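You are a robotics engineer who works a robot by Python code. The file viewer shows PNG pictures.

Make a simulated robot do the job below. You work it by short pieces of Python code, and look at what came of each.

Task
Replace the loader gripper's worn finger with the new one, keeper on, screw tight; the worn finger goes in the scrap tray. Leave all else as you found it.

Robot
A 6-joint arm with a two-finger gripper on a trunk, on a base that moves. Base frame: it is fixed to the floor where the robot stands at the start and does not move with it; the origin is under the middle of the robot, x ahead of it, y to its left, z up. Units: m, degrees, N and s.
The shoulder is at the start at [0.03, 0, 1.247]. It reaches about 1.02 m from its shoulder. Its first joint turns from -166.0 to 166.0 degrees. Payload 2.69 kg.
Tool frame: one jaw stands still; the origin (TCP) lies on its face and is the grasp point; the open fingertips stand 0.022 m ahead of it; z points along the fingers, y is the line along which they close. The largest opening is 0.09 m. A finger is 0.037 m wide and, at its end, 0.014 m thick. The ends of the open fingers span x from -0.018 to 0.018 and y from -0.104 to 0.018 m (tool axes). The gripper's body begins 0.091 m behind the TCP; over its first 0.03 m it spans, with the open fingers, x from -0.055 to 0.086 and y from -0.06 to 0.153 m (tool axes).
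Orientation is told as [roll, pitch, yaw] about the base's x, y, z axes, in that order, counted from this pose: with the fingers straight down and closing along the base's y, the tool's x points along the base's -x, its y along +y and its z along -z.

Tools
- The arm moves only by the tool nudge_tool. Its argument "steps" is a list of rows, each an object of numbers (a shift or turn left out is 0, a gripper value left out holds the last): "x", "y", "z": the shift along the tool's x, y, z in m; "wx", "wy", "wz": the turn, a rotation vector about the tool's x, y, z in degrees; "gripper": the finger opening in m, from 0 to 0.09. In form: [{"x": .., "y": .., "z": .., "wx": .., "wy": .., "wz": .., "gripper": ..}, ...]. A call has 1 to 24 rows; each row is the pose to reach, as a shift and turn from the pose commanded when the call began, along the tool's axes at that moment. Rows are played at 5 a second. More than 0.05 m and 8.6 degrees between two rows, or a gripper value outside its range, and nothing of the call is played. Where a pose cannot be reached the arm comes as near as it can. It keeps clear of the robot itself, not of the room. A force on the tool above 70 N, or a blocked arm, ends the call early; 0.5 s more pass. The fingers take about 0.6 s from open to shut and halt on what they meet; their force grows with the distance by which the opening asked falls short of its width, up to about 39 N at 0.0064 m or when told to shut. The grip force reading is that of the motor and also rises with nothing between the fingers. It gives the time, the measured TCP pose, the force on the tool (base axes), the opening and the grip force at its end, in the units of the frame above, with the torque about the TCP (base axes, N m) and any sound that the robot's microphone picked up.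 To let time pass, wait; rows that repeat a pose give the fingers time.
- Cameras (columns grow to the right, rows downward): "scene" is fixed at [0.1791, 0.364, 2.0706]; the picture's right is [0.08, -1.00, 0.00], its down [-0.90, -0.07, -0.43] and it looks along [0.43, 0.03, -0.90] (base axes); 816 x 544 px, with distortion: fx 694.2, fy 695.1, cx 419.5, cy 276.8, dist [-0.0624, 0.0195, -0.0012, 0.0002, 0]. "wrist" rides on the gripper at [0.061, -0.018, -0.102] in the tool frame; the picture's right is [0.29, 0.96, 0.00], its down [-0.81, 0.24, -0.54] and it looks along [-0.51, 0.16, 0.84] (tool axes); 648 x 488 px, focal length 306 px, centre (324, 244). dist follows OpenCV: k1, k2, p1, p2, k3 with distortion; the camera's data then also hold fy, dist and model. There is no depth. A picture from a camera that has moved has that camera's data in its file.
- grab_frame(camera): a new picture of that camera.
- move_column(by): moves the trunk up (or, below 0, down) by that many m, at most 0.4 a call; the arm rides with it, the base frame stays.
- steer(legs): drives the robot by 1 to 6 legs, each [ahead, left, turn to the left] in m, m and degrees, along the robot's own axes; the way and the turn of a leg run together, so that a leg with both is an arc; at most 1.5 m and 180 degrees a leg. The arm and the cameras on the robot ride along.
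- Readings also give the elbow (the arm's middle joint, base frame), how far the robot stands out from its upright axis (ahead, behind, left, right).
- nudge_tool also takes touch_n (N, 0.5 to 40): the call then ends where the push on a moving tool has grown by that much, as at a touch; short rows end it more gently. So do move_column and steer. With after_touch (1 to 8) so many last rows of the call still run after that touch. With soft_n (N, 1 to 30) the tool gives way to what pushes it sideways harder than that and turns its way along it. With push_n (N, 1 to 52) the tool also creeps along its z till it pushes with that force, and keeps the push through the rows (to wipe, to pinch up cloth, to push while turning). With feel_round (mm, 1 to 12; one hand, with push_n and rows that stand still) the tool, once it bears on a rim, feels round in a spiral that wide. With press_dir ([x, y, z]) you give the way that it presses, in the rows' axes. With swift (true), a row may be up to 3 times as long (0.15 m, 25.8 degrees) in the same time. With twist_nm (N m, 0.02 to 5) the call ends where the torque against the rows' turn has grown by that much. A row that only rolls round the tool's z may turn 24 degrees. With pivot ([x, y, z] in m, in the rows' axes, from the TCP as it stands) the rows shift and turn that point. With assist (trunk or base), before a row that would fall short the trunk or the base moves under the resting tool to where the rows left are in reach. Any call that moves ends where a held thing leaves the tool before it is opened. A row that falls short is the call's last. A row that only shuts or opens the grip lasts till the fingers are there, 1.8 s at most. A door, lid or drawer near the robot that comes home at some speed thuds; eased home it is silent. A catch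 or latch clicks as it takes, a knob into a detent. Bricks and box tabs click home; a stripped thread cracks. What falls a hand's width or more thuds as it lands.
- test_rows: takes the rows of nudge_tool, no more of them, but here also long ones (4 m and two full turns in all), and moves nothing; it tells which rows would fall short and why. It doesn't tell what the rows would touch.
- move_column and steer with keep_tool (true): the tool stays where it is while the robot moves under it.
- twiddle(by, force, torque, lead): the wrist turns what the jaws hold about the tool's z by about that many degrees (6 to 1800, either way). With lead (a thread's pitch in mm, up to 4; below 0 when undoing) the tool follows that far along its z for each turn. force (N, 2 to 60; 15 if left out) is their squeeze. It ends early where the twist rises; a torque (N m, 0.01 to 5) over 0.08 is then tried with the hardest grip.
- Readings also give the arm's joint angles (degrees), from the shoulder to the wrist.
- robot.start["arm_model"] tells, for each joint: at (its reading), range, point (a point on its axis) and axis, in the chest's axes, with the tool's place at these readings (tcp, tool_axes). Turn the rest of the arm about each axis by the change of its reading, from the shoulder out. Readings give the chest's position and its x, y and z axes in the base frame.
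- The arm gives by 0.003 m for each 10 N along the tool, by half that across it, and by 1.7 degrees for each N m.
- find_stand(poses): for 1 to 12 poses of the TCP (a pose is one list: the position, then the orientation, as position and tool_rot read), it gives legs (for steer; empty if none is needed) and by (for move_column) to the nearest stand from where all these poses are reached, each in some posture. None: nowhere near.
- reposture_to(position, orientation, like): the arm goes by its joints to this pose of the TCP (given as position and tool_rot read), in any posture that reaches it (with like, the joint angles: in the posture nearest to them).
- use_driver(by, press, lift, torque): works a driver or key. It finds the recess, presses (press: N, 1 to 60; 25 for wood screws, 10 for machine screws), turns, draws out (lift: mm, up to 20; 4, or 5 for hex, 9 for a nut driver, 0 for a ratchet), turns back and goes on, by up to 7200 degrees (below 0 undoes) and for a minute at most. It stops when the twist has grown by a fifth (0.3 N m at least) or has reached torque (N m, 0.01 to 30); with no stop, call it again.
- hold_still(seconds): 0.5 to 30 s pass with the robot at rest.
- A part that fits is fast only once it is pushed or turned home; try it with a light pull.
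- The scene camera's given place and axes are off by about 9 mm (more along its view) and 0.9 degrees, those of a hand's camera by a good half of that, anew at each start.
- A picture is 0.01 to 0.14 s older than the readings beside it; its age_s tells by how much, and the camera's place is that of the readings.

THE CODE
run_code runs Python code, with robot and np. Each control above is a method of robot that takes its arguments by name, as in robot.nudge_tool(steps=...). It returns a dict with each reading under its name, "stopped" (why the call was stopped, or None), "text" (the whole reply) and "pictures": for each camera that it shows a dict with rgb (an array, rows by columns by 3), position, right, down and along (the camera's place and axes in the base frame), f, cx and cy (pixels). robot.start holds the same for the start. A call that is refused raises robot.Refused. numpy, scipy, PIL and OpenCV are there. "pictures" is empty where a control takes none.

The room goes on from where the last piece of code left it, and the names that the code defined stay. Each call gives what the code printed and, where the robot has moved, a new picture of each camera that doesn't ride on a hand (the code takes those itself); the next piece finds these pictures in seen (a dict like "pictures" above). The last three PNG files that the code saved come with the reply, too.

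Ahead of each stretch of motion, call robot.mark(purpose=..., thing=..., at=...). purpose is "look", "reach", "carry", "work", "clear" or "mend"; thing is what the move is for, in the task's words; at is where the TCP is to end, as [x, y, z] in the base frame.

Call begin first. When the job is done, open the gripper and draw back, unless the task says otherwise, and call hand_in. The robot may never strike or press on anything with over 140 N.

Request:
begin()

```text
The code runs in /workdir/runs/start0.
time_s: 0.0
position: [0.2814, -0.2371, 1.2091]
tool_rot: [-0.1, 0.1, 0.0]
wrist_force: [0.5, -0.4, 0.0]
torque: [0.01, -0.01, -0.01]
grip_width: 0.0902
grip_force: 0.0
joint angles: [43.2, -1.5, 0.0, 130.7, 0.0, 50.8, -43.2]
elbow: [0.0505, -0.0231, 1.6517]
trunk travel left (down, up): [-0.316, 0.224]
robot x, y, heading: [0.0025, 0.0028, -0.1]
stands out: [0.364, 0.27, 0.27, 0.344]
chest position: [0.0016, -0.0015, 1.2474]
chest axes: [[1.0, 0.0, -0.0013], [0.0, 1.0, 0.0009], [0.0013, -0.0009, 1.0]]
at 0 s; pictures: scene
```

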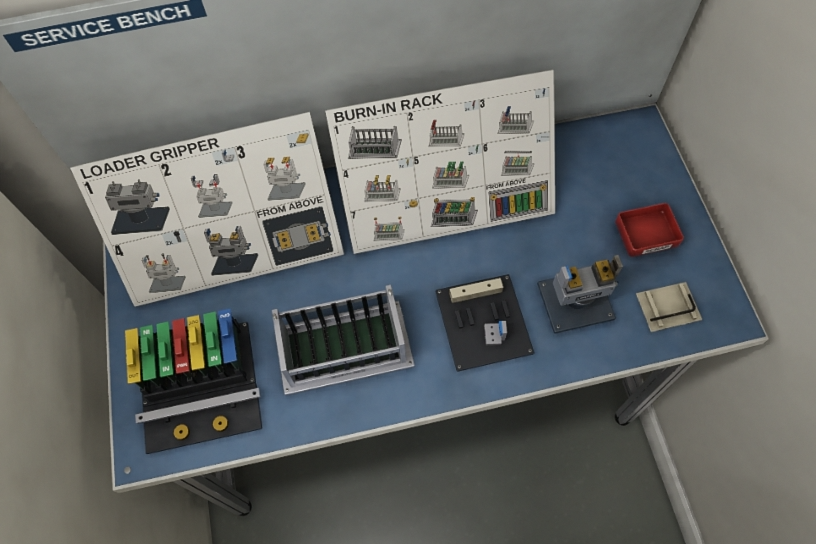

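```python
from PIL import Image
import cv2, json
S=robot.start
print(S.keys())
for k,v in S.items():
    if k not in('pictures','text'): print(k,v)
p=S['pictures']['scene']
print({k:v for k,v in p.items() if k!='rgb'})
def crop(p,box,s,name):
    im=Image.fromarray(p['rgb'] if isinstance(p,dict) else p).crop(box)
    im=im.resize((int(im.width*s),int(im.height*s)),Image.LANCZOS); im.save(name)
crop(p,(60,100,360,320),4,'a.png')
crop(p,(420,190,720,390),4,'b.png')
w=robot.grab_frame(camera='wrist')
print(w.keys())
print({k:v for k,v in w['pictures']['wrist'].items() if k!='rgb'})
Image.fromarray(w['pictures']['wrist']['rgb']).save('c.png')
```

```text
dict_keys(['stopped', 'text', 'time_s', 'position', 'tool_rot', 'wrist_force', 'torque', 'grip_width', 'grip_force', 'joint angles', 'elbow', 'trunk travel left (down, up)', 'robot x, y, heading', 'stands out', 'chest position', 'chest axes', 'pictures', 'arm_model'])
stopped None
time_s 0.0
position [0.2814, -0.2371, 1.2091]
tool_rot [-0.1, 0.1, 0.0]
wrist_force [0.5, -0.4, 0.0]
torque [0.01, -0.01, -0.01]
grip_width 0.0902
grip_force 0.0
joint angles [43.2, -1.5, 0.0, 130.7, 0.0, 50.8, -43.2]
elbow [0.0505, -0.0231, 1.6517]
trunk travel left (down, up) [-0.316, 0.224]
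robot x, y, heading [0.0025, 0.0028, -0.1]
stands out [0.364, 0.27, 0.27, 0.344]
chest position [0.0016, -0.0015, 1.2474]
chest axes [[1.0, 0.0, -0.0013], [0.0, 1.0, 0.0009], [0.0013, -0.0009, 1.0]]
arm_model {'at': [43.23, -1.52, 0.0, 130.69, 0.01, 50.81, -43.24], 'range': [[-164.0, 164.0], [-84.0, 118.0], [0.0, 0.0], [2.0, 147.0], [-164.0, 164.0], [-115.0, 115.0], [-172.0, 172.0]], 'point': [[0.0286, 0.0009, -0.1724], [0.0284, 0.0011, 0.0007], [0.0259, 0.0034, 0.1223], [0.0488, -0.0183, 0.4073], [0.1347, -0.099, 0.3624], [0.2787, -0.2344, 0.2019], [0.2788, -0.2344, 0.1319]], 'axis': [[0.0013, -0.0009, -1.0], [0.685, 0.7286, 0.0003], [0.0, 0.0, 0.0], [0.685, 0.7286, 0.0003], [0.5656, -0.5316, -0.6305], [0.685, 0.7285, 0.0004], [0.0015, -0.0009, -1.0]], 'slides': [False, False, False, False, False, False, False], 'tcp': [0.2791, -0.2346, -0.0361], 'tool_axes': [[-1.0, 0.0, -0.0015], [0.0, 1.0, -0.0009], [0.0015, -0.0009, -1.0]]}
{'position': array([0.1791, 0.364 , 2.0706]), 'right': array([ 0.0783, -0.9969,  0.    ]), 'down': array([-0.8984, -0.0706, -0.4334]), 'along': array([ 0.432 ,  0.0339, -0.9012]), 'f': 694.2, 'cx': 419.5, 'cy': 276.8, 'fy': 695.1, 'dist': array([-0.0624,  0.0195, -0.0012,  0.0002,  0.    ]), 'model': 'radial', 'age_s': 0.08}
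dict_keys(['stopped', 'text', 'taken', 'pictures'])
{'position': array([ 0.2212, -0.2543,  1.312 ]), 'right': array([-2.863e-01,  9.581e-01,  8.000e-04]), 'down': array([0.8089, 0.2412, 0.5362]), 'along': array([ 0.5135,  0.1541, -0.8441]), 'f': 306.5, 'cx': 324.0, 'cy': 244.0, 'age_s': 0.019}
at 0 s; pictures: a.png, b.png, c.png
```

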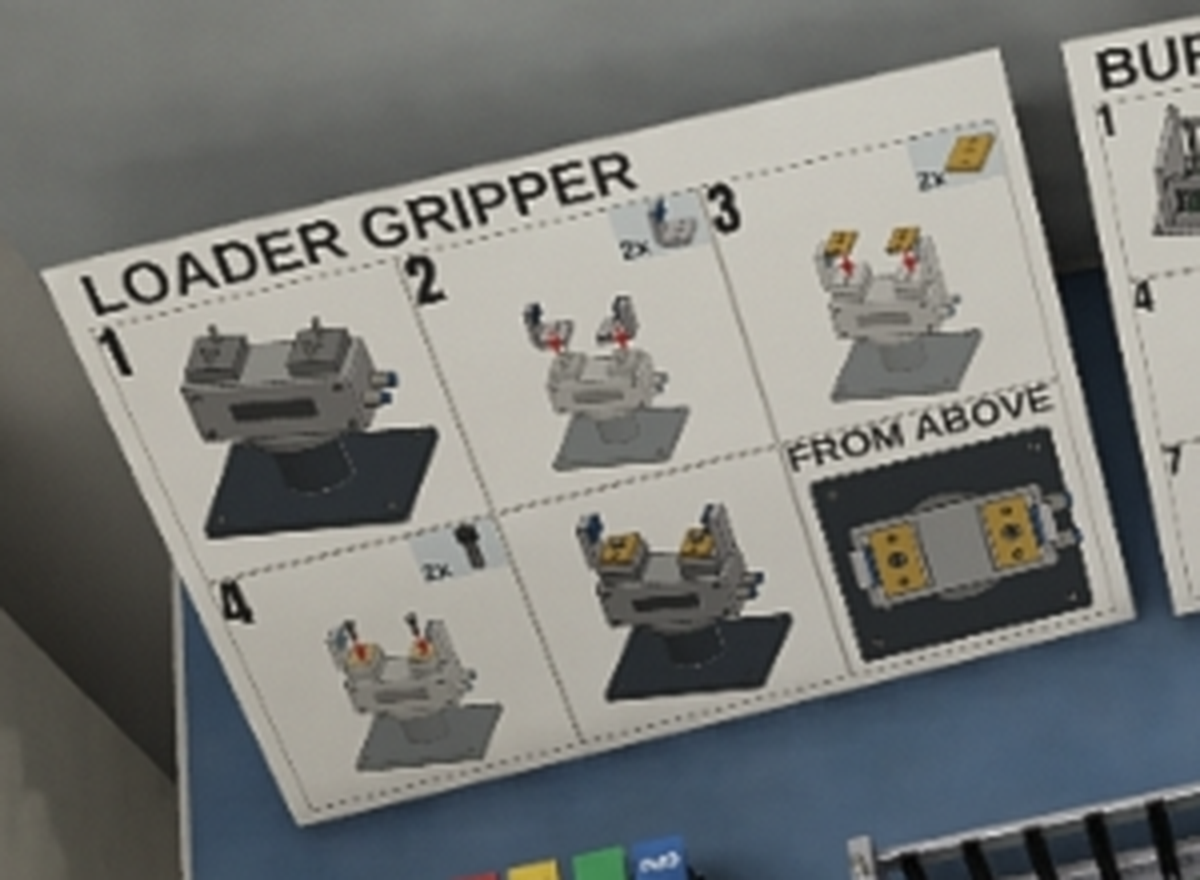

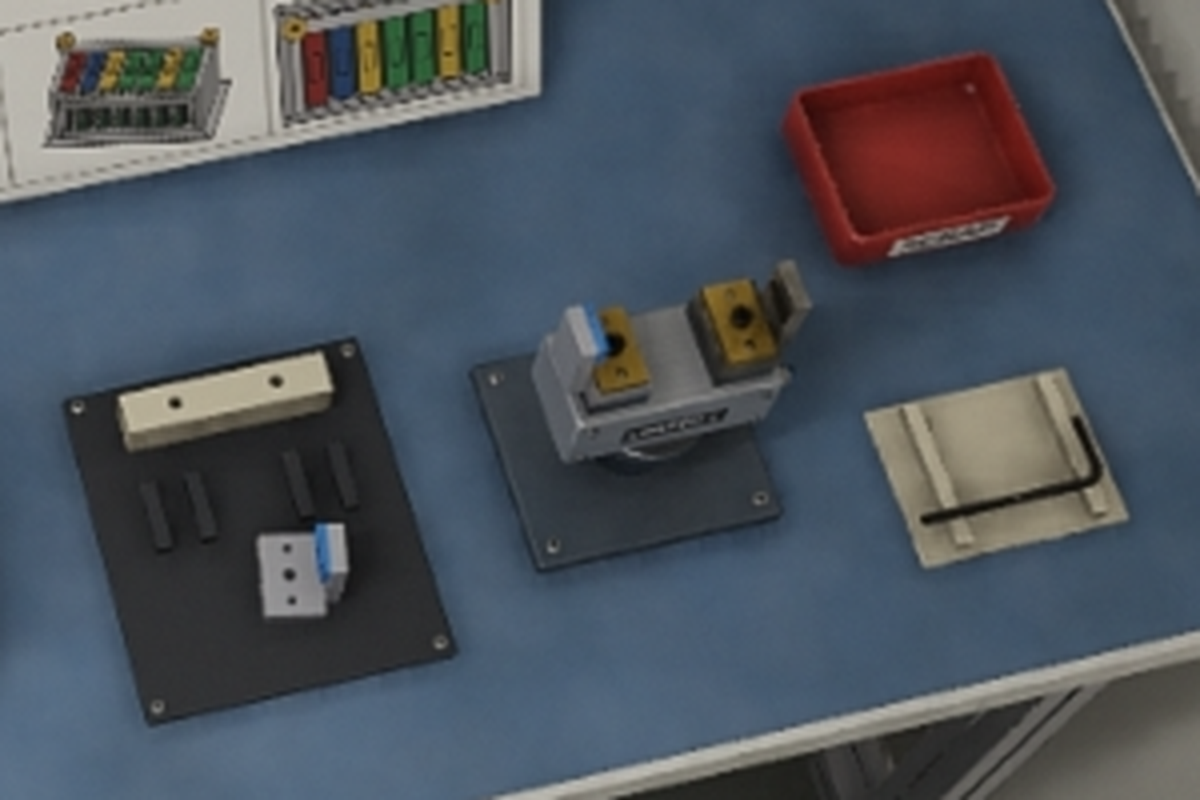

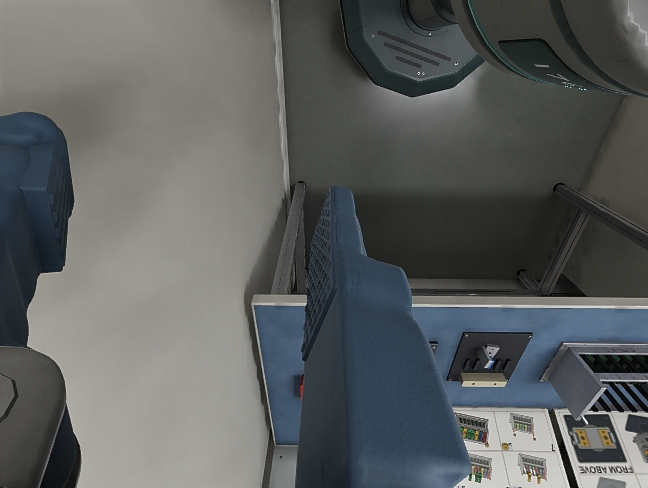

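```python
from scipy.spatial.transform import Rotation as Rot
P0=S['pictures']['scene']; W0=w['pictures']['wrist']
def ray(p,u,v):
    if 'dist' in p:
        K=np.array([[p['f'],0,p['cx']],[0,p.get('fy',p['f']),p['cy']],[0,0,1]])
        x,y=cv2.undistortPoints(np.array([[[u,v]]],float),K,np.array(p['dist']))[0,0]
    else:
        x,y=(u-p['cx'])/p['f'],(v-p['cy'])/p['f']
    d=x*np.array(p['right'])+y*np.array(p['down'])+np.array(p['along'])
    return np.array(p['position']),d/np.linalg.norm(d)
def onz(p,u,v,z):
    o,d=ray(p,u,v); return o+d*(z-o[2])/d[2]
def proj(p,X):
    X=np.atleast_2d(X)-p['position']
    c=np.stack([X@p['right'],X@p['down'],X@p['along']],1)
    if 'dist' in p:
        K=np.array([[p['f'],0,p['cx']],[0,p.get('fy',p['f']),p['cy']],[0,0,1]])
        return cv2.projectPoints(c,np.zeros(3),np.zeros(3),K,np.array(p['dist']))[0][:,0]
    return np.stack([p['cx']+p['f']*c[:,0]/c[:,2],p['cy']+p['f']*c[:,1]/c[:,2]],1)
def tri(*obs):
    A=np.zeros((3,3));b=np.zeros(3)
    for p,u,v in obs:
        o,d=ray(p,u,v);M=np.eye(3)-np.outer(d,d);A+=M;b+=M@o
    X=np.linalg.solve(A,b)
    return X,[np.round(proj(p,X)[0]-[u,v],1) for p,u,v in obs]
from PIL import ImageDraw
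def gcrop(p,box,s,name,step=10,pts=None,gamma=1.0):
    a=p['rgb'] if isinstance(p,dict) else p
    if gamma!=1: a=(255*(a/255.)**gamma).astype(np.uint8)
    im=Image.fromarray(a).crop(box)
    im=im.resize((int(im.width*s),int(im.height*s)),Image.BICUBIC)
    d=ImageDraw.Draw(im)
    for u in range((box[0]//step+1)*step,box[2],step):
        x=(u-box[0]+.5)*s; d.line([(x,0),(x,8)],fill=(255,255,0)); d.text((x-8,9),str(u),fill=(255,255,0)); d.line([(x,im.height-8),(x,im.height)],fill=(255,255,0))
    for v in range((box[1]//step+1)*step,box[3],step):
        y=(v-box[1]+.5)*s; d.line([(0,y),(8,y)],fill=(255,255,0)); d.text((10,y-5),str(v),fill=(255,255,0)); d.line([(im.width-8,y),(im.width,y)],fill=(255,255,0))
    if pts is not None:
        for u,v in pts:
            x=(u-box[0]+.5)*s;y=(v-box[1]+.5)*s
            d.line([(x-5,y),(x+5,y)],fill=(255,0,255));d.line([(x,y-5),(x,y+5)],fill=(255,0,255))
    im.save(name)
gcrop(W0,(420,310,560,410),8,'a.png')
gcrop(P0,(425,260,545,380),8,'b.png')
gcrop(P0,(530,240,715,345),7,'c.png')
```

```text
at 0 s; pictures: a.png, b.png, c.png
```

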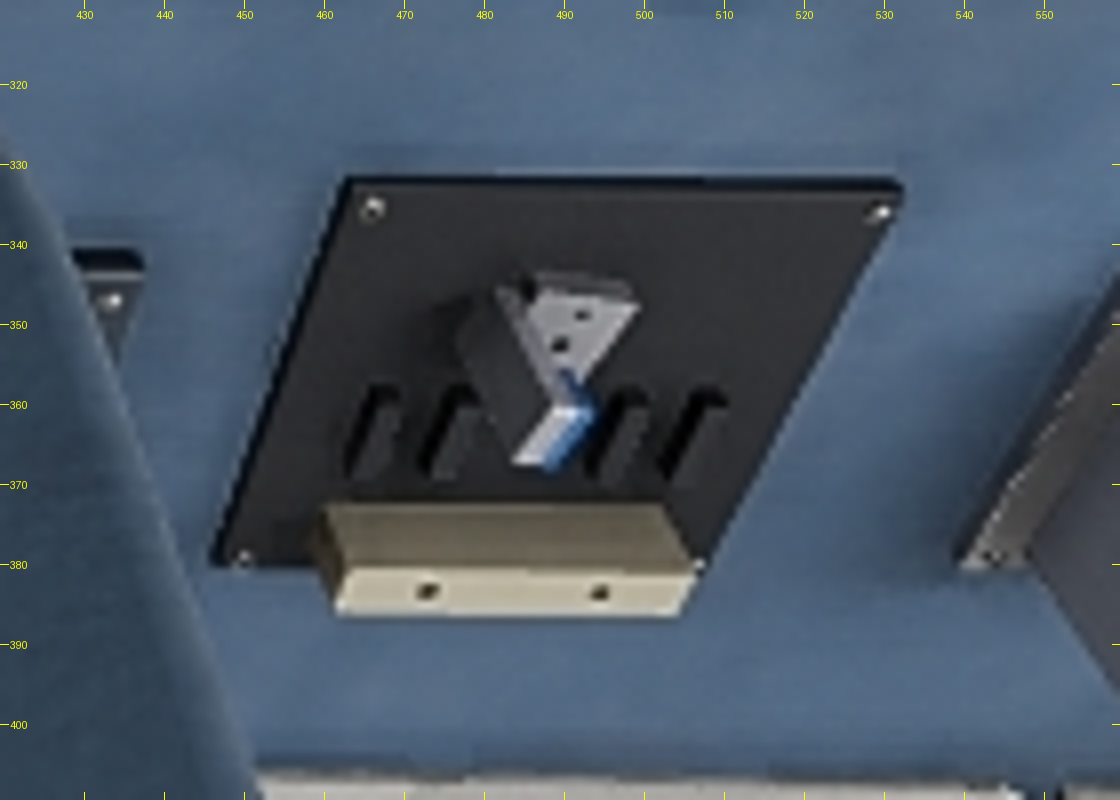

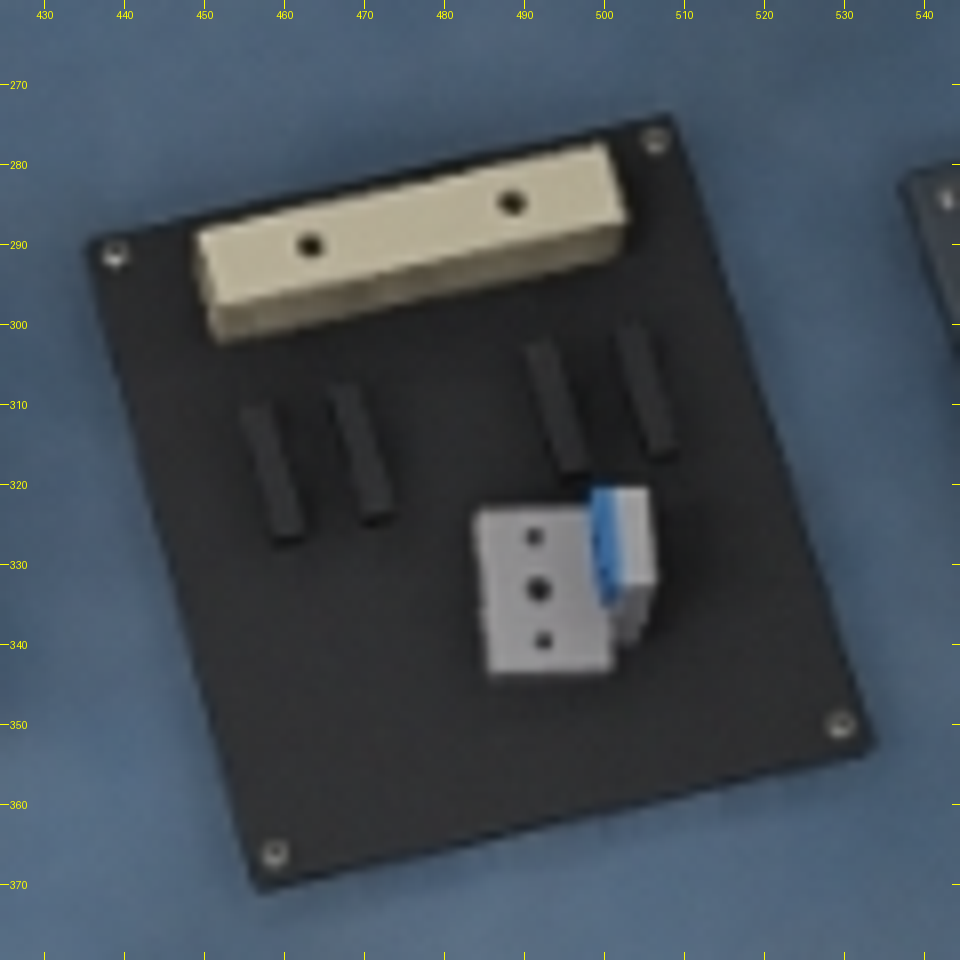

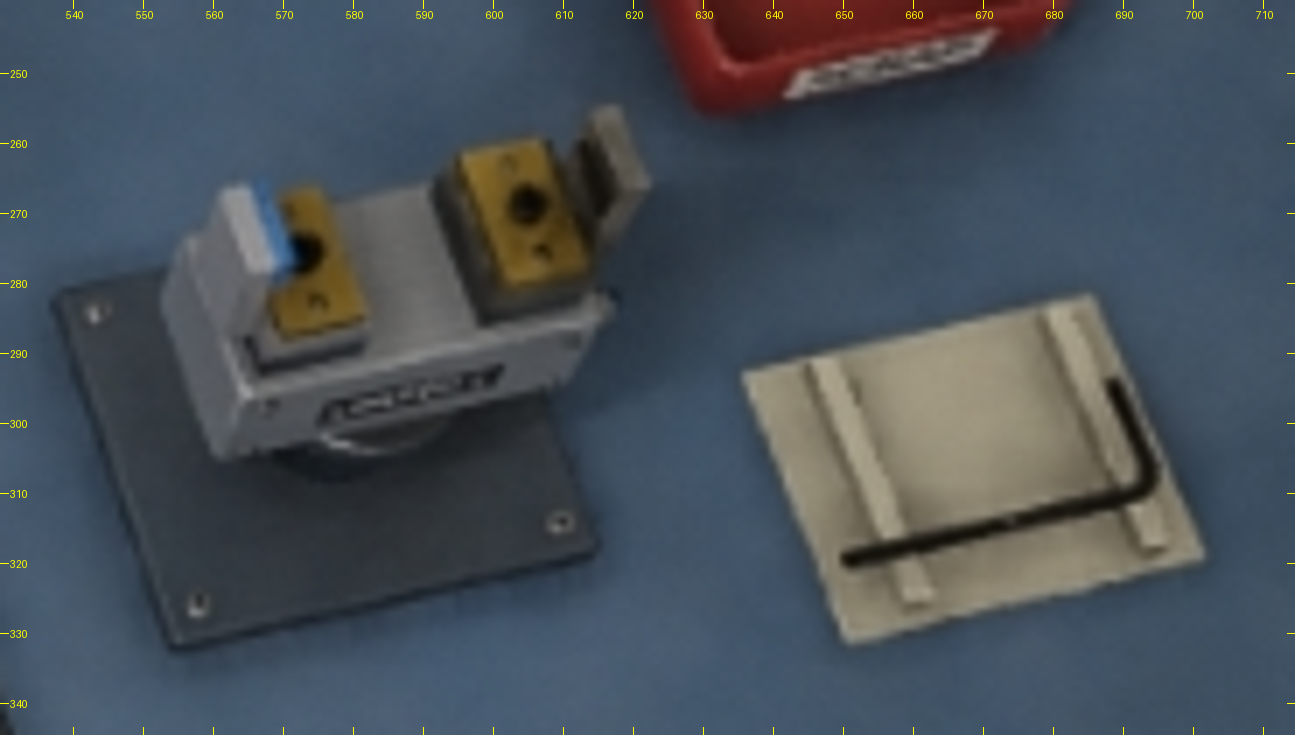

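```python
np.set_printoptions(precision=4,suppress=True,linewidth=150)
C={'pl_nl':((458.8,366.2),(529.8,336)),'pl_nr':((529.5,350),(466,335.2)),'pl_fl':((438.8,291),(506.8,380)),'pl_fr':((506.3,277),(450,379)),
'bh_l':((463.3,290),(494.5,383.5)),'bh_r':((488.5,284.7),(473,383.2)),'f_c':((491.8,333),(489.4,352.5)),'f_n':((492.4,339.5),(492.2,348.8)),'g_nl':((557.7,325.8),(433.5,347)),
'tablecorner':((766,339),(253,305))}
for k,(a,b) in C.items(): print(k,tri((P0,*a),(W0,*b)))
gcrop(P0,(250,190,345,275),10,'a.png')
gcrop(W0,(550,400,648,488),10,'b.png')
gcrop(P0,(90,140,320,300),5,'c.png')
```

```text
pl_nl (array([0.5897, 0.3222, 0.8593]), [array([ 1.1, -2.4]), array([ 1.5, -1.7])])
pl_nr (array([0.6315, 0.1929, 0.8553]), [array([ 1. , -1.8]), array([ 1.2, -1.4])])
pl_fl (array([0.7386, 0.3678, 0.859 ]), [array([ 1.5, -2.6]), array([ 1.6, -1.8])])
pl_fr (array([0.7802, 0.2384, 0.8545]), [array([ 1.6, -2.3]), array([ 1.5, -1.7])])
bh_l (array([0.7356, 0.3214, 0.8785]), [array([ 1.7, -2.8]), array([ 1.7, -2. ])])
bh_r (array([0.7508, 0.274 , 0.8771]), [array([ 1.7, -2.6]), array([ 1.7, -1.9])])
f_c (array([0.6576, 0.2642, 0.8638]), [array([ 1.3, -2.3]), array([ 1.5, -1.7])])
f_n (array([0.6446, 0.2627, 0.8641]), [array([ 1.2, -2.3]), array([ 1.5, -1.7])])
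g_nl (array([0.6826, 0.1405, 0.8588]), [array([ 1.2, -1.8]), array([ 1.2, -1.4])])
tablecorner (array([ 0.6919, -0.2646,  0.8394]), [array([ 1.6, -1.2]), array([ 1.4, -1.1])])
at 0 s; pictures: a.png, b.png, c.png
```

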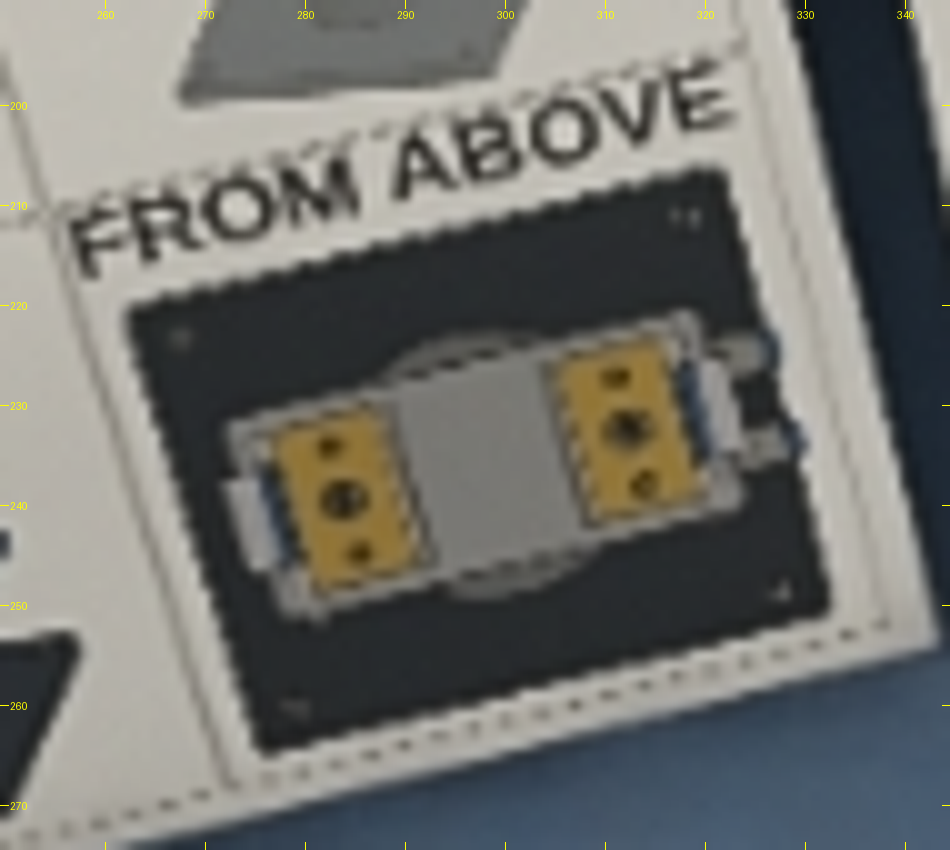

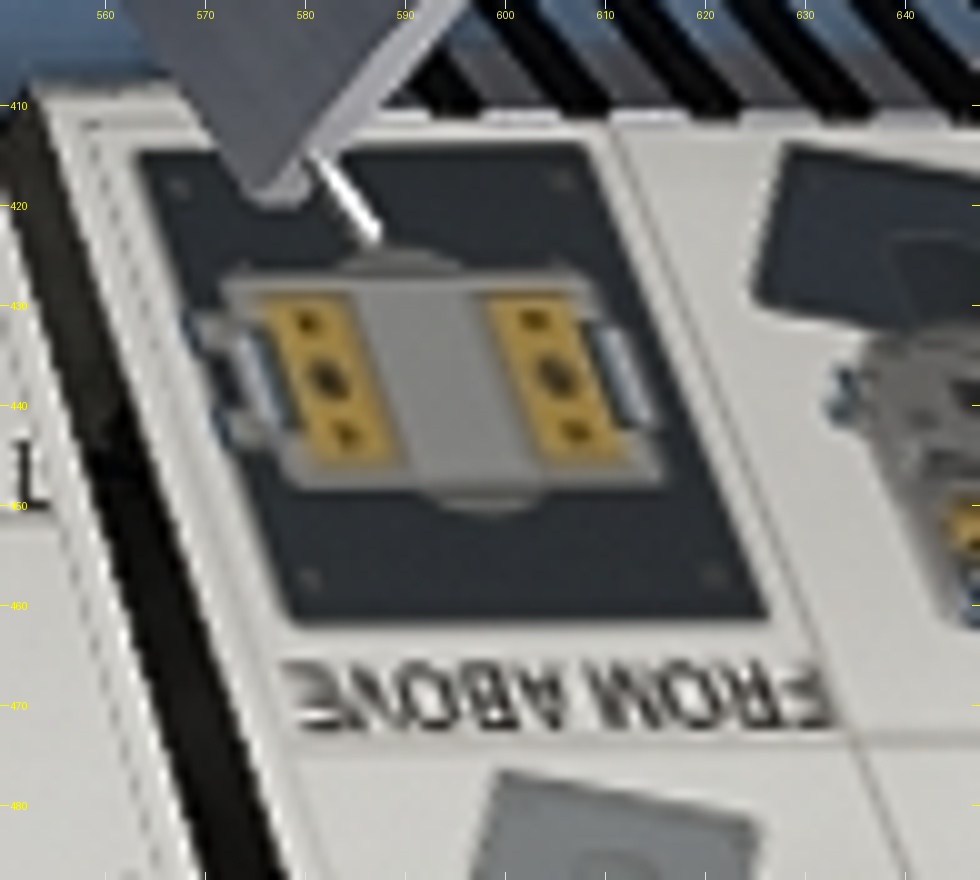

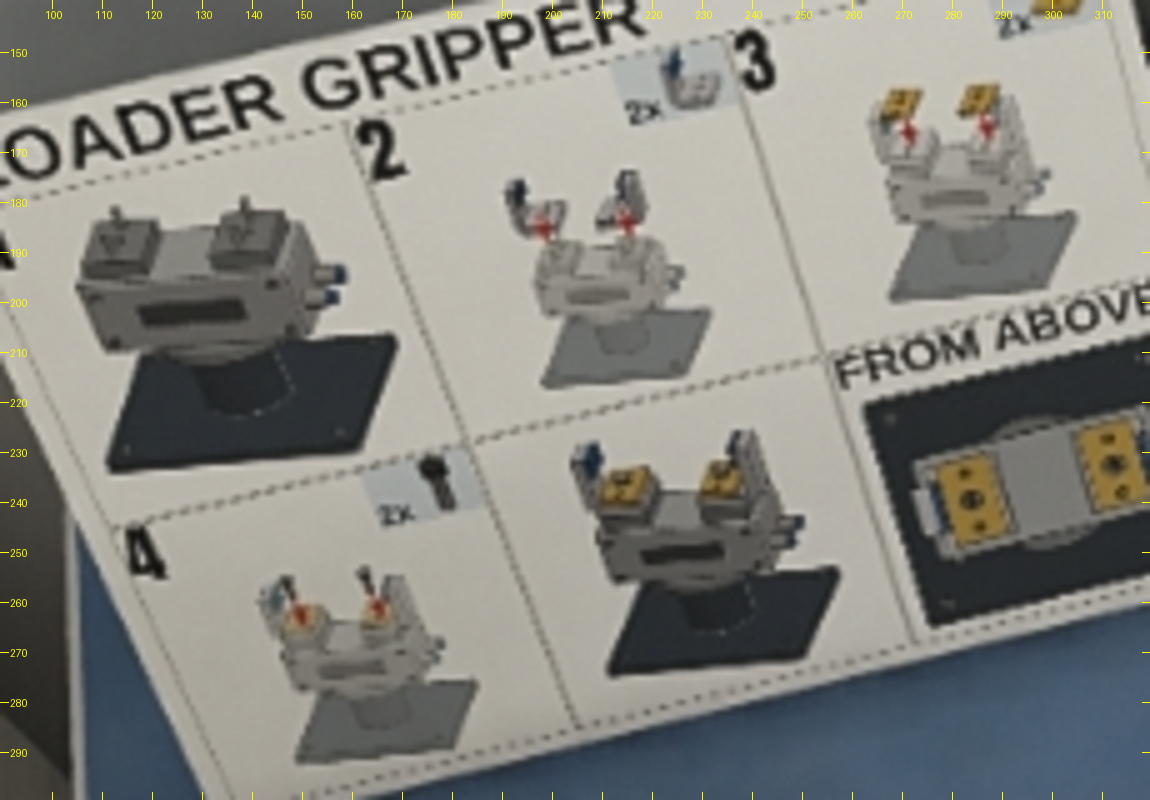

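```python
TH=np.radians(17.5)
def setframe(th):
    global TH,U,V,Z,TF
    TH=th;U=np.array([np.cos(TH),np.sin(TH),0]);V=np.array([-np.sin(TH),np.cos(TH),0]);Z=np.array([0,0,1.]);TF=np.stack([U,V,Z],1)
setframe(TH)
T=lambda X:np.asarray(X)@TF
B=lambda t:np.asarray(t)@TF.T
for k,(u,v,z) in {'edgeL':(114,488,.85),'edgeR':(766,339,.845),'backR':(657,104,.845),'wall1':(643,425,0),'wall2':(688,543,0),'post1':(353,253,.85),'post2':(555,213,.85),
 'keytip':(650,319.5,.862),'keybend':(694,309,.862),'keyshort':(688.5,294,.862),'screwR':(605,268.5,.96),'screwL':(573,275.5,.96),'tray':(651,226,.875),'rackR1':(413,363,.85),'rackR2':(397,298,.85),
 'g_fl':(543,284.3,.858),'g_nr':(609.5,314,.857),'g_nl':(557.7,325.8,.858),'leg':(622,420,0),'legL':(247,512,0)}.items():
    X=onz(P0,u,v,z);print(k,X,T(X))
for u,v in [(289,180),(280,20)]: print('wall',T(onz(W0,u,v,0)))
gcrop(W0,(270,170,480,400),4,'a.png',step=20,gamma=.7)
gcrop(W0,(0,100,140,400),3,'b.png',step=20,gamma=.7)
gcrop(P0,(630,275,710,338),14,'c.png',step=5)
```

```text
edgeL [0.319  0.9048 0.85  ] [0.5763 0.767  0.85  ]
edgeR [ 0.6869 -0.2584  0.845 ] [ 0.5774 -0.453   0.845 ]
backR [ 1.2376 -0.0889  0.845 ] [ 1.1536 -0.457   0.845 ]
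wall1 [ 0.7285 -0.2716  0.    ] [ 0.6132 -0.4781  0.    ]
wall2 [ 0.3959 -0.3833  0.    ] [ 0.2624 -0.4846  0.    ]
post1 [0.806  0.5456 0.85  ] [0.9328 0.278  0.85  ]
post2 [0.9301 0.1448 0.85  ] [ 0.9306 -0.1416  0.85  ]
keytip [ 0.7032 -0.0316  0.862 ] [ 0.6612 -0.2416  0.862 ]
keybend [ 0.7313 -0.1178  0.862 ] [ 0.662  -0.3323  0.862 ]
keyshort [ 0.7622 -0.1099  0.862 ] [ 0.6938 -0.334   0.862 ]
screwR [0.7538 0.0755 0.96  ] [ 0.7417 -0.1547  0.96  ]
screwL [0.7354 0.1333 0.96  ] [ 0.7414 -0.094   0.96  ]
tray [ 0.9001 -0.0425  0.875 ] [ 0.8456 -0.3112  0.875 ]
rackR1 [0.5877 0.4081 0.85  ] [0.6832 0.2125 0.85  ]
rackR2 [0.7158 0.4495 0.85  ] [0.8178 0.2135 0.85  ]
g_fl [0.763  0.1705 0.858 ] [ 0.7789 -0.0668  0.858 ]
g_nr [0.7109 0.0436 0.857 ] [ 0.6911 -0.1721  0.857 ]
g_nl [0.6789 0.1426 0.858 ] [ 0.6903 -0.0681  0.858 ]
leg [ 0.7395 -0.2082  0.    ] [ 0.6427 -0.4209  0.    ]
legL [0.3854 0.8776 0.    ] [0.6314 0.7211 0.    ]
wall [ 0.6259 -0.4721  0.    ]
wall [ 0.0465 -0.4591  0.    ]
at 0 s; pictures: a.png, b.png, c.png
```

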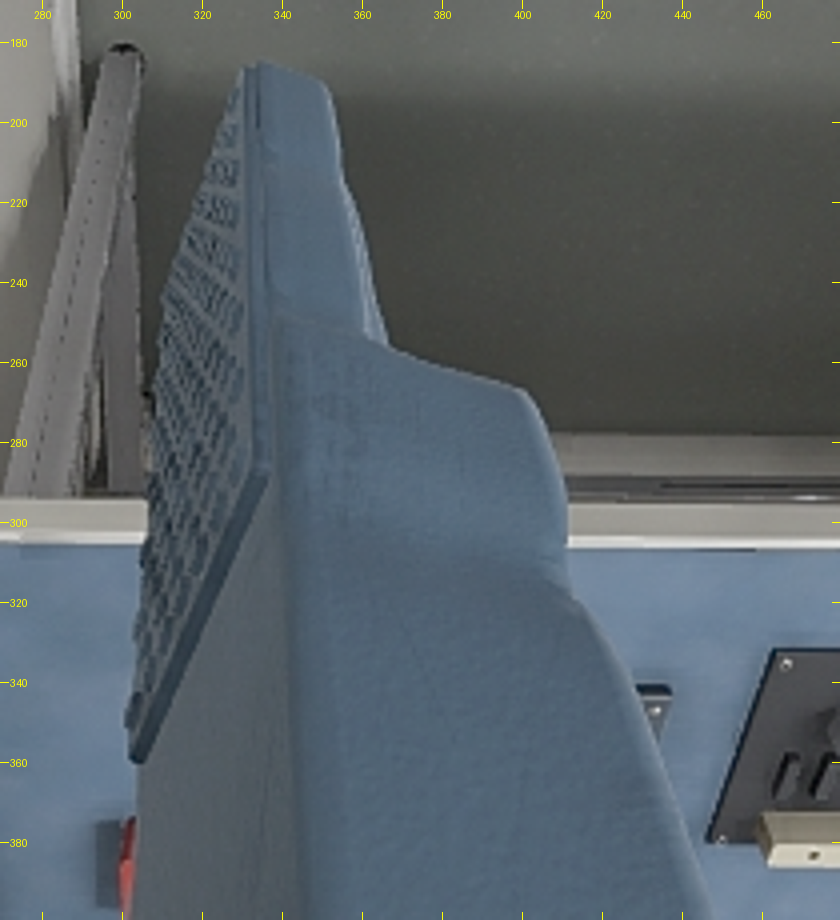

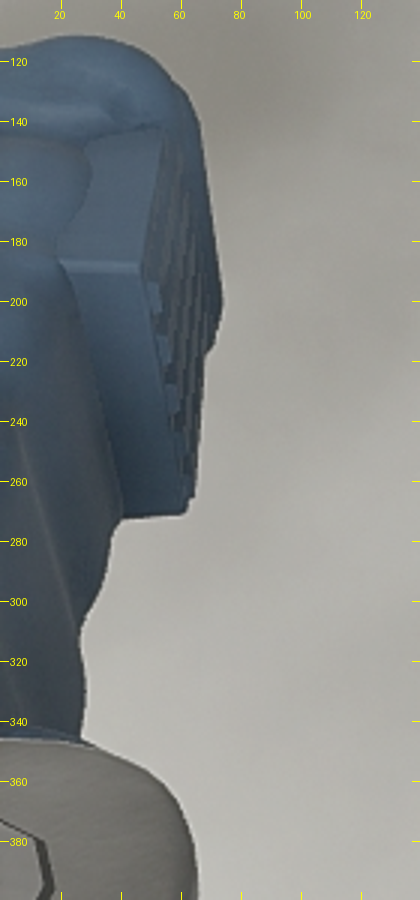

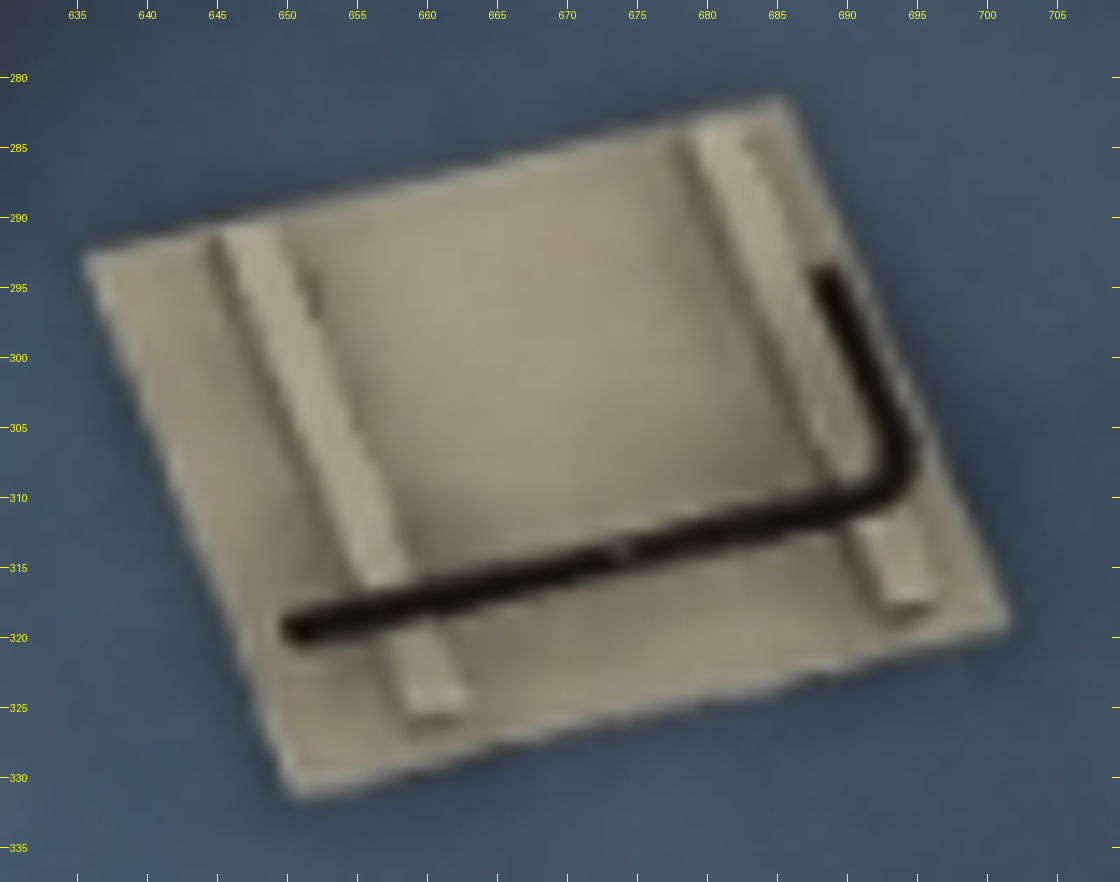

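```python
from scipy.optimize import least_squares
AM=S['arm_model']; 
R0=np.diag([-1.,1,-1])
def rpy2R(r): return Rot.from_euler('xyz',r,degrees=True).as_matrix()@R0
def R2rpy(R): return Rot.from_matrix(R@R0.T).as_euler('xyz',degrees=True)
def rv(axis,deg): return Rot.from_rotvec(np.asarray(axis,float)/np.linalg.norm(axis)*np.radians(deg)).as_matrix()
def fk(q):
    R=np.eye(3);t=np.zeros(3);pts=[]
    for i in range(7):
        a=np.array(AM['axis'][i]);p=np.array(AM['point'][i])
        pts.append(R@p+t)
        if np.linalg.norm(a)<.5: continue
        Ri=rv(a,q[i]-AM['at'][i]); t=t+R@(p-Ri@p); R=R@Ri
    return R@np.array(AM['tcp'])+t, R@np.array(AM['tool_axes']).T, np.array(pts)
IDX=[0,1,3,4,5,6]
def ik(p,R,q0,cp,cR):
    pl=cR.T@(p-cp);Rl=cR.T@R
    def f(x):
        q=np.zeros(7);q[IDX]=x;a,b,_=fk(q)
        return np.r_[(a-pl)*10,Rot.from_matrix(b@Rl.T).as_rotvec()]
    r=least_squares(f,np.array(q0,float)[IDX],method='lm');q=np.zeros(7);q[IDX]=r.x
    return q,np.linalg.norm(r.fun)
def Rdown(yaw): return rpy2R([0,0,np.degrees(TH)+yaw])   # yaw relative to the bench
al=25
Rpick=rv(U,al)@Rdown(-90)
print(TF.T@Rpick)
Rins0=rv(U,-90)@Rpick
from scipy.spatial.transform import Slerp
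def track(poses,q,cp,cR,n=8):
    out=[]
    for (n0,p0,Ra),(n1,p1,Rb) in zip(poses[:-1],poses[1:]):
        sl=Slerp([0,1],Rot.from_matrix([Ra,Rb]));m5=999
        for s in np.linspace(0,1,n+1)[1:]:
            q,e=ik(p0+(p1-p0)*s,sl(s).as_matrix(),q,cp,cR);m5=min(m5,abs(q[5]))
        print('  ',n1,np.round(q),round(e,3),'min j5',round(m5))
    return q
for su,sv in [(0.14,-0.04),(0.2,-0.04)]:
  cp=B([su,sv,1.247]);cR=TF
  st=('s',cp+TF@np.array(AM['tcp']),Rdown(0))
  print(su,sv)
  for yaw in [0,45,90,135]:
    print(' yaw',yaw)
    track([st,('pick',B([.662,-.30,.88]),Rpick),('up',B([.662,-.28,1.08]),Rpick),('ins',B([.798,.036,.94]),rv(Z,yaw)@Rins0)],S['joint angles'],cp,cR)
  track([st,('screw',B([.742,-.155,1.04]),Rdown(-90)),('tray',B([.846,-.311,.92]),Rdown(-90)),('hole',B([.798,.086,.9]),Rdown(-90))],S['joint angles'],cp,cR)
```

```text
[[-0.      1.     -0.    ]
 [ 0.9063  0.      0.4226]
 [ 0.4226 -0.     -0.9063]]
0.14 -0.04
 yaw 0
   pick [36. 64.  0. 85. 26. 50. 34.] 0.0 min j5 46
   up [35. 42.  0. 91. 23. 64. 42.] 0.0 min j5 51
   ins [-25.  79.   0.  57. -55.  88. 141.] 0.0 min j5 37
 yaw 45
   pick [36. 64.  0. 85. 26. 50. 34.] 0.0 min j5 46
   up [35. 42.  0. 91. 23. 64. 42.] 0.0 min j5 51
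   ins [ -26.   64.    0.   99. -101.   60.  162.] 0.0 min j5 18
 yaw 90
   pick [36. 64.  0. 85. 26. 50. 34.] 0.0 min j5 46
   up [35. 42.  0. 91. 23. 64. 42.] 0.0 min j5 51
   ins [-10.  60.   0. 118.  10. -64.  -0.] 0.0 min j5 5
 yaw 135
   pick [36. 64.  0. 85. 26. 50. 34.] 0.0 min j5 46
   up [35. 42.  0. 91. 23. 64. 42.] 0.0 min j5 51
   ins [   9.   62.    0.  107.  121.   59. -170.] 0.0 min j5 28
   screw [11. 42.  0. 95.  0. 43. 79.] 0.0 min j5 41
   tray [22. 72.  0. 52.  0. 56. 68.] 0.0 min j5 44
   hole [-11.  62.   0.  79.   0.  39. 101.] 0.0 min j5 39
0.2 -0.04
 yaw 0
   pick [40. 60.  0. 95. 27. 45. 27.] 0.0 min j5 44
   up [ 38.  37.   0. 102.  23.  60.  37.] 0.0 min j5 46
   ins [-27.  73.   0.  74. -54.  83. 150.] 0.0 min j5 31
 yaw 45
   pick [40. 60.  0. 95. 27. 45. 27.] 0.0 min j5 44
   up [ 38.  37.   0. 102.  23.  60.  37.] 0.0 min j5 46
   ins [ -29.   62.    0.  109. -102.   63.  170.] 0.0 min j5 15
 yaw 90
   pick [40. 60.  0. 95. 27. 45. 27.] 0.0 min j5 44
   up [ 38.  37.   0. 102.  23.  60.  37.] 0.0 min j5 46
   ins [ -12.   60.    0.  127.  191.   72. -178.] 0.0 min j5 11
 yaw 135
   pick [40. 60.  0. 95. 27. 45. 27.] 0.0 min j5 44
   up [ 38.  37.   0. 102.  23.  60.  37.] 0.0 min j5 46
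   ins [  11.   61.    0.  118.  124.   64. -178.] 0.0 min j5 27
   screw [ 13.  36.   0. 107.   0.  37.  77.] 0.0 min j5 37
   tray [24. 64.  0. 71.  0. 45. 66.] 0.0 min j5 37
   hole [-12.  56.   0.  93.   0.  31. 102.] 0.0 min j5 30
at 0 s; pictures: none, as the robot has not moved
```

```python
robot.mark(purpose='reach',thing='hex key',at=[float(x) for x in B([.43,-.275,1.209])])
r=robot.steer(legs=[[0.152,-0.018,17.5]])
print(r['text'])
last=r
VIEWS={}
def snap(name,save=None):
    g=robot.grab_frame(camera='wrist')['pictures']['wrist']
    g=dict(g); g['tcp']=np.array(last['position']); g['R']=rpy2R(last['tool_rot']); g['grip']=last['grip_width']
    VIEWS[name]=g
    if save: Image.fromarray(g['rgb']).resize((1296,976),Image.BICUBIC).save(save)
    return g
g=snap('v1','a.png')
Rc=np.stack([g['right'],g['down'],g['along']],1)
print(g['R'].T@(g['position']-g['tcp']), g['R'].T@Rc)
Rs=rpy2R(S['tool_rot']);print(Rs.T@(W0['position']-S['position']), Rs.T@np.stack([W0['right'],W0['down'],W0['along']],1))
```

```text
time_s: 1.8
position: [0.4948, -0.135, 1.2083]
tool_rot: [0.1, 0.2, 17.6]
wrist_force: [0.2, 0.8, -0.4]
torque: [0.01, 0.02, -0.01]
grip_width: 0.0902
grip_force: 0.1
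joint angles: [43.2, -1.4, 0.0, 130.6, 0.0, 50.9, -43.2]
elbow: [0.2078, 0.0015, 1.6531]
trunk travel left (down, up): [-0.316, 0.224]
robot x, y, heading: [0.1548, 0.005, 17.8]
stands out: [0.365, 0.27, 0.27, 0.344]
chest position: [0.1558, 0.0051, 1.2462]
chest axes: [[0.9533, 0.302, -0.0017], [-0.302, 0.9533, 0.0009], [0.0019, -0.0004, 1.0]]
[ 0.0602 -0.0171 -0.1027] [[ 0.2865 -0.8086 -0.514 ]
 [ 0.9581  0.2417  0.1539]
 [-0.0002 -0.5366  0.8439]]
[ 0.0604 -0.0174 -0.1028] [[ 0.2863 -0.808  -0.515 ]
 [ 0.9581  0.2403  0.1556]
 [-0.002  -0.538   0.8429]]
at 2 s; pictures: scene, a.png
```

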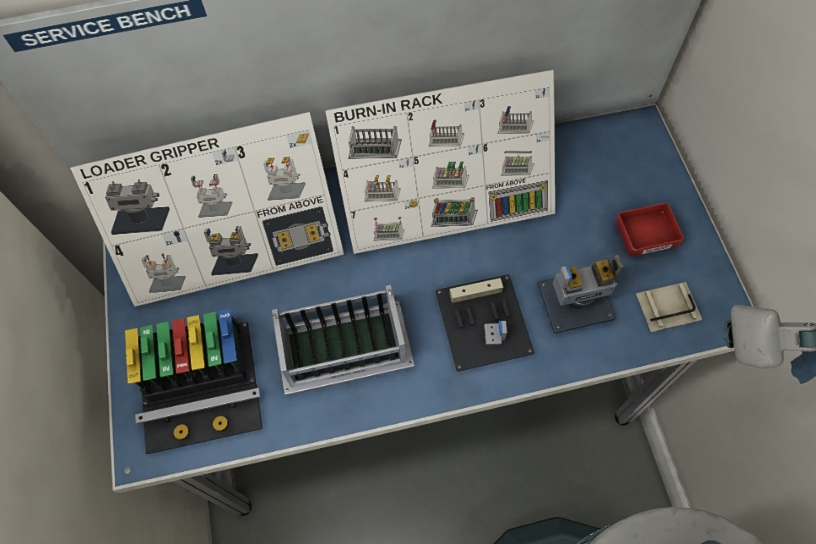

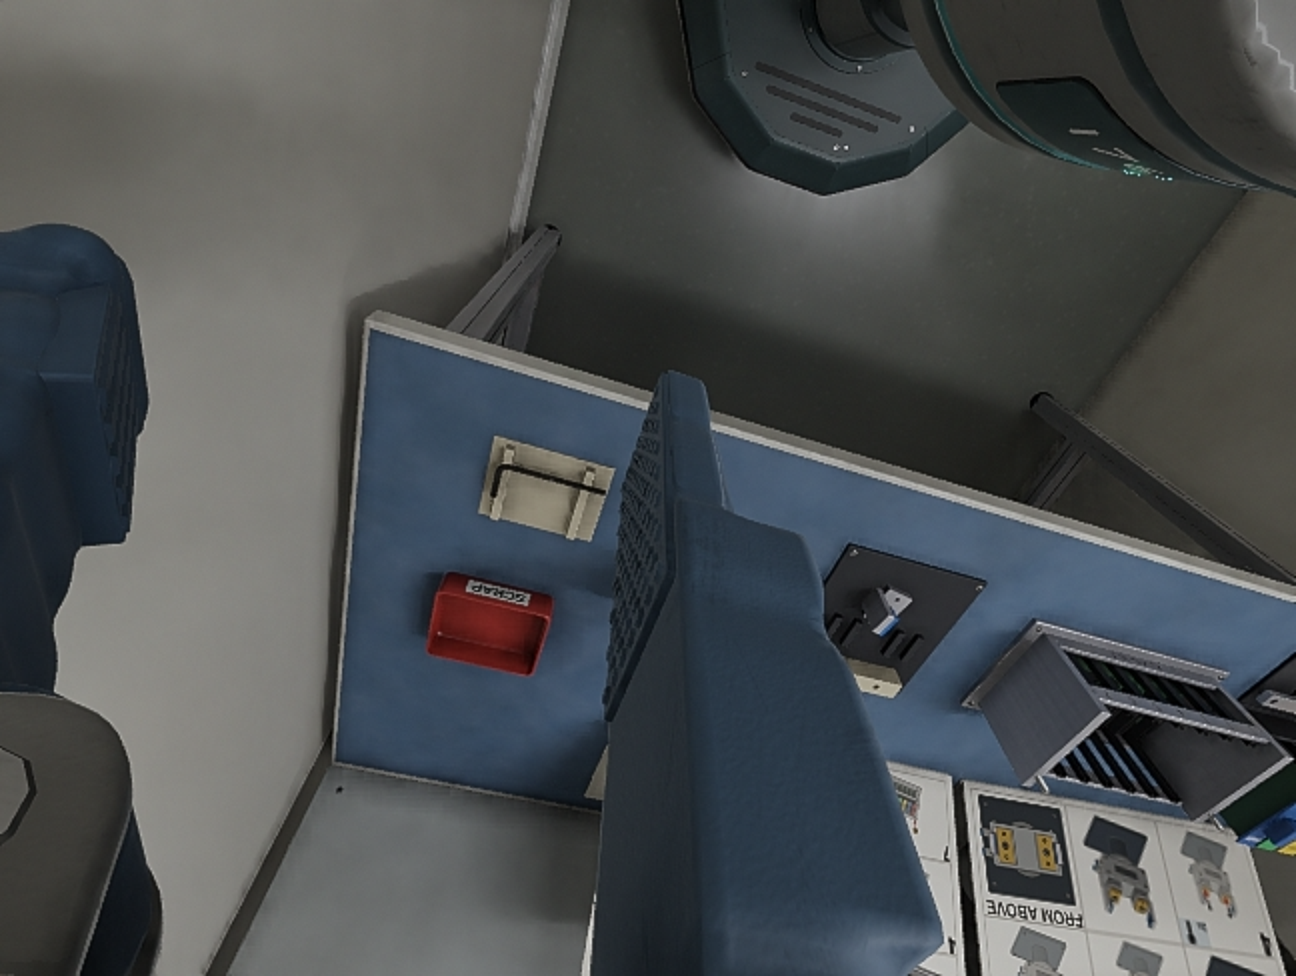

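```python
from scipy.interpolate import PchipInterpolator, CubicSpline
from scipy.spatial.transform import RotationSpline
def pose(): return np.array(last['position']),rpy2R(last['tool_rot'])
CMD=list(pose()); GR=[0.09]
def rep(r=None):
    r=r or last
    R=TF.T@rpy2R(r['tool_rot'])
    print('t',r['time_s'],'uvz',T(r['position']),'rot',r['tool_rot'],'F',T(r['wrist_force']).round(1),'M',T(r['torque']).round(2),'grip',r['grip_width'],r['grip_force'],'q',r['joint angles'],'stop',r['stopped'])
    known=('time_s','position','tool_rot','wrist_force','torque','grip_','joint angles','elbow','trunk travel','robot x','stands out','chest ')
    ex=[l for l in r['text'].split('\n') if not l.startswith(known)]
    if ex: print('   ',ex)
def row(p,R,g=None,base=None):
    p0,Ra=base or CMD
    d=Ra.T@(p-p0);w=Rot.from_matrix(Ra.T@R).as_rotvec(degrees=True)
    o=dict(zip(['x','y','z','wx','wy','wz'],[round(float(x),5) for x in np.r_[d,w]]))
    if g is not None:o['gripper']=round(float(g),4)
    return o
def plan(wps,vs=0.04,ws=7.5):
    P=[CMD[0]]+[B(p) for p,_ in wps];Rs=[CMD[1]]+[R for _,R in wps]
    L=[max(np.linalg.norm(P[i+1]-P[i])/vs,np.degrees(Rot.from_matrix(Rs[i].T@Rs[i+1]).magnitude())/ws,1e-3) for i in range(len(wps))]
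    s=np.r_[0,np.cumsum(L)]
    fp=PchipInterpolator(s,np.array(P));fr=Slerp(s,Rot.from_matrix(Rs))
    ss=np.linspace(0,s[-1],400);pp=fp(ss);rr=fr(ss)
    dl=np.maximum(np.linalg.norm(np.diff(pp,axis=0),axis=1)/vs,np.degrees((rr[:-1].inv()*rr[1:]).magnitude())/ws)+1e-9
    c=np.r_[0,np.cumsum(dl)]
    n=max(2,int(np.ceil(c[-1]+1.0)))
    wt=np.ones(n);wt[0]=.55;wt[-1]=.45
    k=np.interp(np.cumsum(wt)/wt.sum()*c[-1],c,ss).clip(0,s[-1])
    return [(fp(x),fr(x).as_matrix()) for x in k]
def play(ps,grip=None,gfrom=0,quiet=False,**kw):
    global last
    for i0 in range(0,len(ps),24):
        ch=ps[i0:i0+24]
        rows=[row(p,R,grip if (grip is not None and i0+i>=gfrom) else None) for i,(p,R) in enumerate(ch)]
        last=robot.nudge_tool(steps=rows,**kw)
        if last['stopped'] or any(k in kw for k in('push_n','soft_n')):
            CMD[:]=pose();break
        CMD[:]=ch[-1]
    if not quiet: rep()
    return last
def go(wps,grip=None,vs=0.04,ws=7.5,gfrom=0,**kw): return play(plan(wps,vs,ws),grip,gfrom,**kw)
def test(wps,**kw):
    ps=plan(wps,**kw);q=last['joint angles'];cp=np.array(last['chest position']);cR=np.array(last['chest axes']).T;Q=[]
    for p,R in ps: q,e=ik(p,R,q,cp,cR);Q.append(q)
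    Q=np.array(Q);print(len(ps),'rows; qmin',Q.min(0).round(),'qmax',Q.max(0).round(),'end',q.round())
    if len(ps)>24: ps=ps[1::2]+[ps[-1]]
    print(robot.test_rows(steps=[row(p,R) for p,R in ps])['text'])
def mark(pu,th,at): robot.mark(purpose=pu,thing=th,at=[round(float(x),4) for x in B(at)])
crop(seen['scene'],(700,280,816,400),6,'b.png')
mark('reach','hex key',[.664,-.30,.88])
go([([.66,-.21,1.10],rv(U,10)@Rdown(-90))],grip=0.04)
print(T(CMD[0]),R2rpy(CMD[1]))
g=snap('v2','a.png')
```

```text
t 5.1 uvz [ 0.6596 -0.2091  1.1   ] rot [0.1, 10.1, -72.2] F [-0.6  0.9 -0.7] M [ 0.    0.   -0.02] grip 0.0399 0.0 q [23.7, 29.5, 0.0, 106.9, 12.5, 48.2, 57.3] stop None
    ["joints allow a turn about the tool's z of: [110.0, -230.0]"]
[ 0.66 -0.21  1.1 ] [  0.   10.  -72.5]
at 5 s; pictures: scene, b.png, a.png
```

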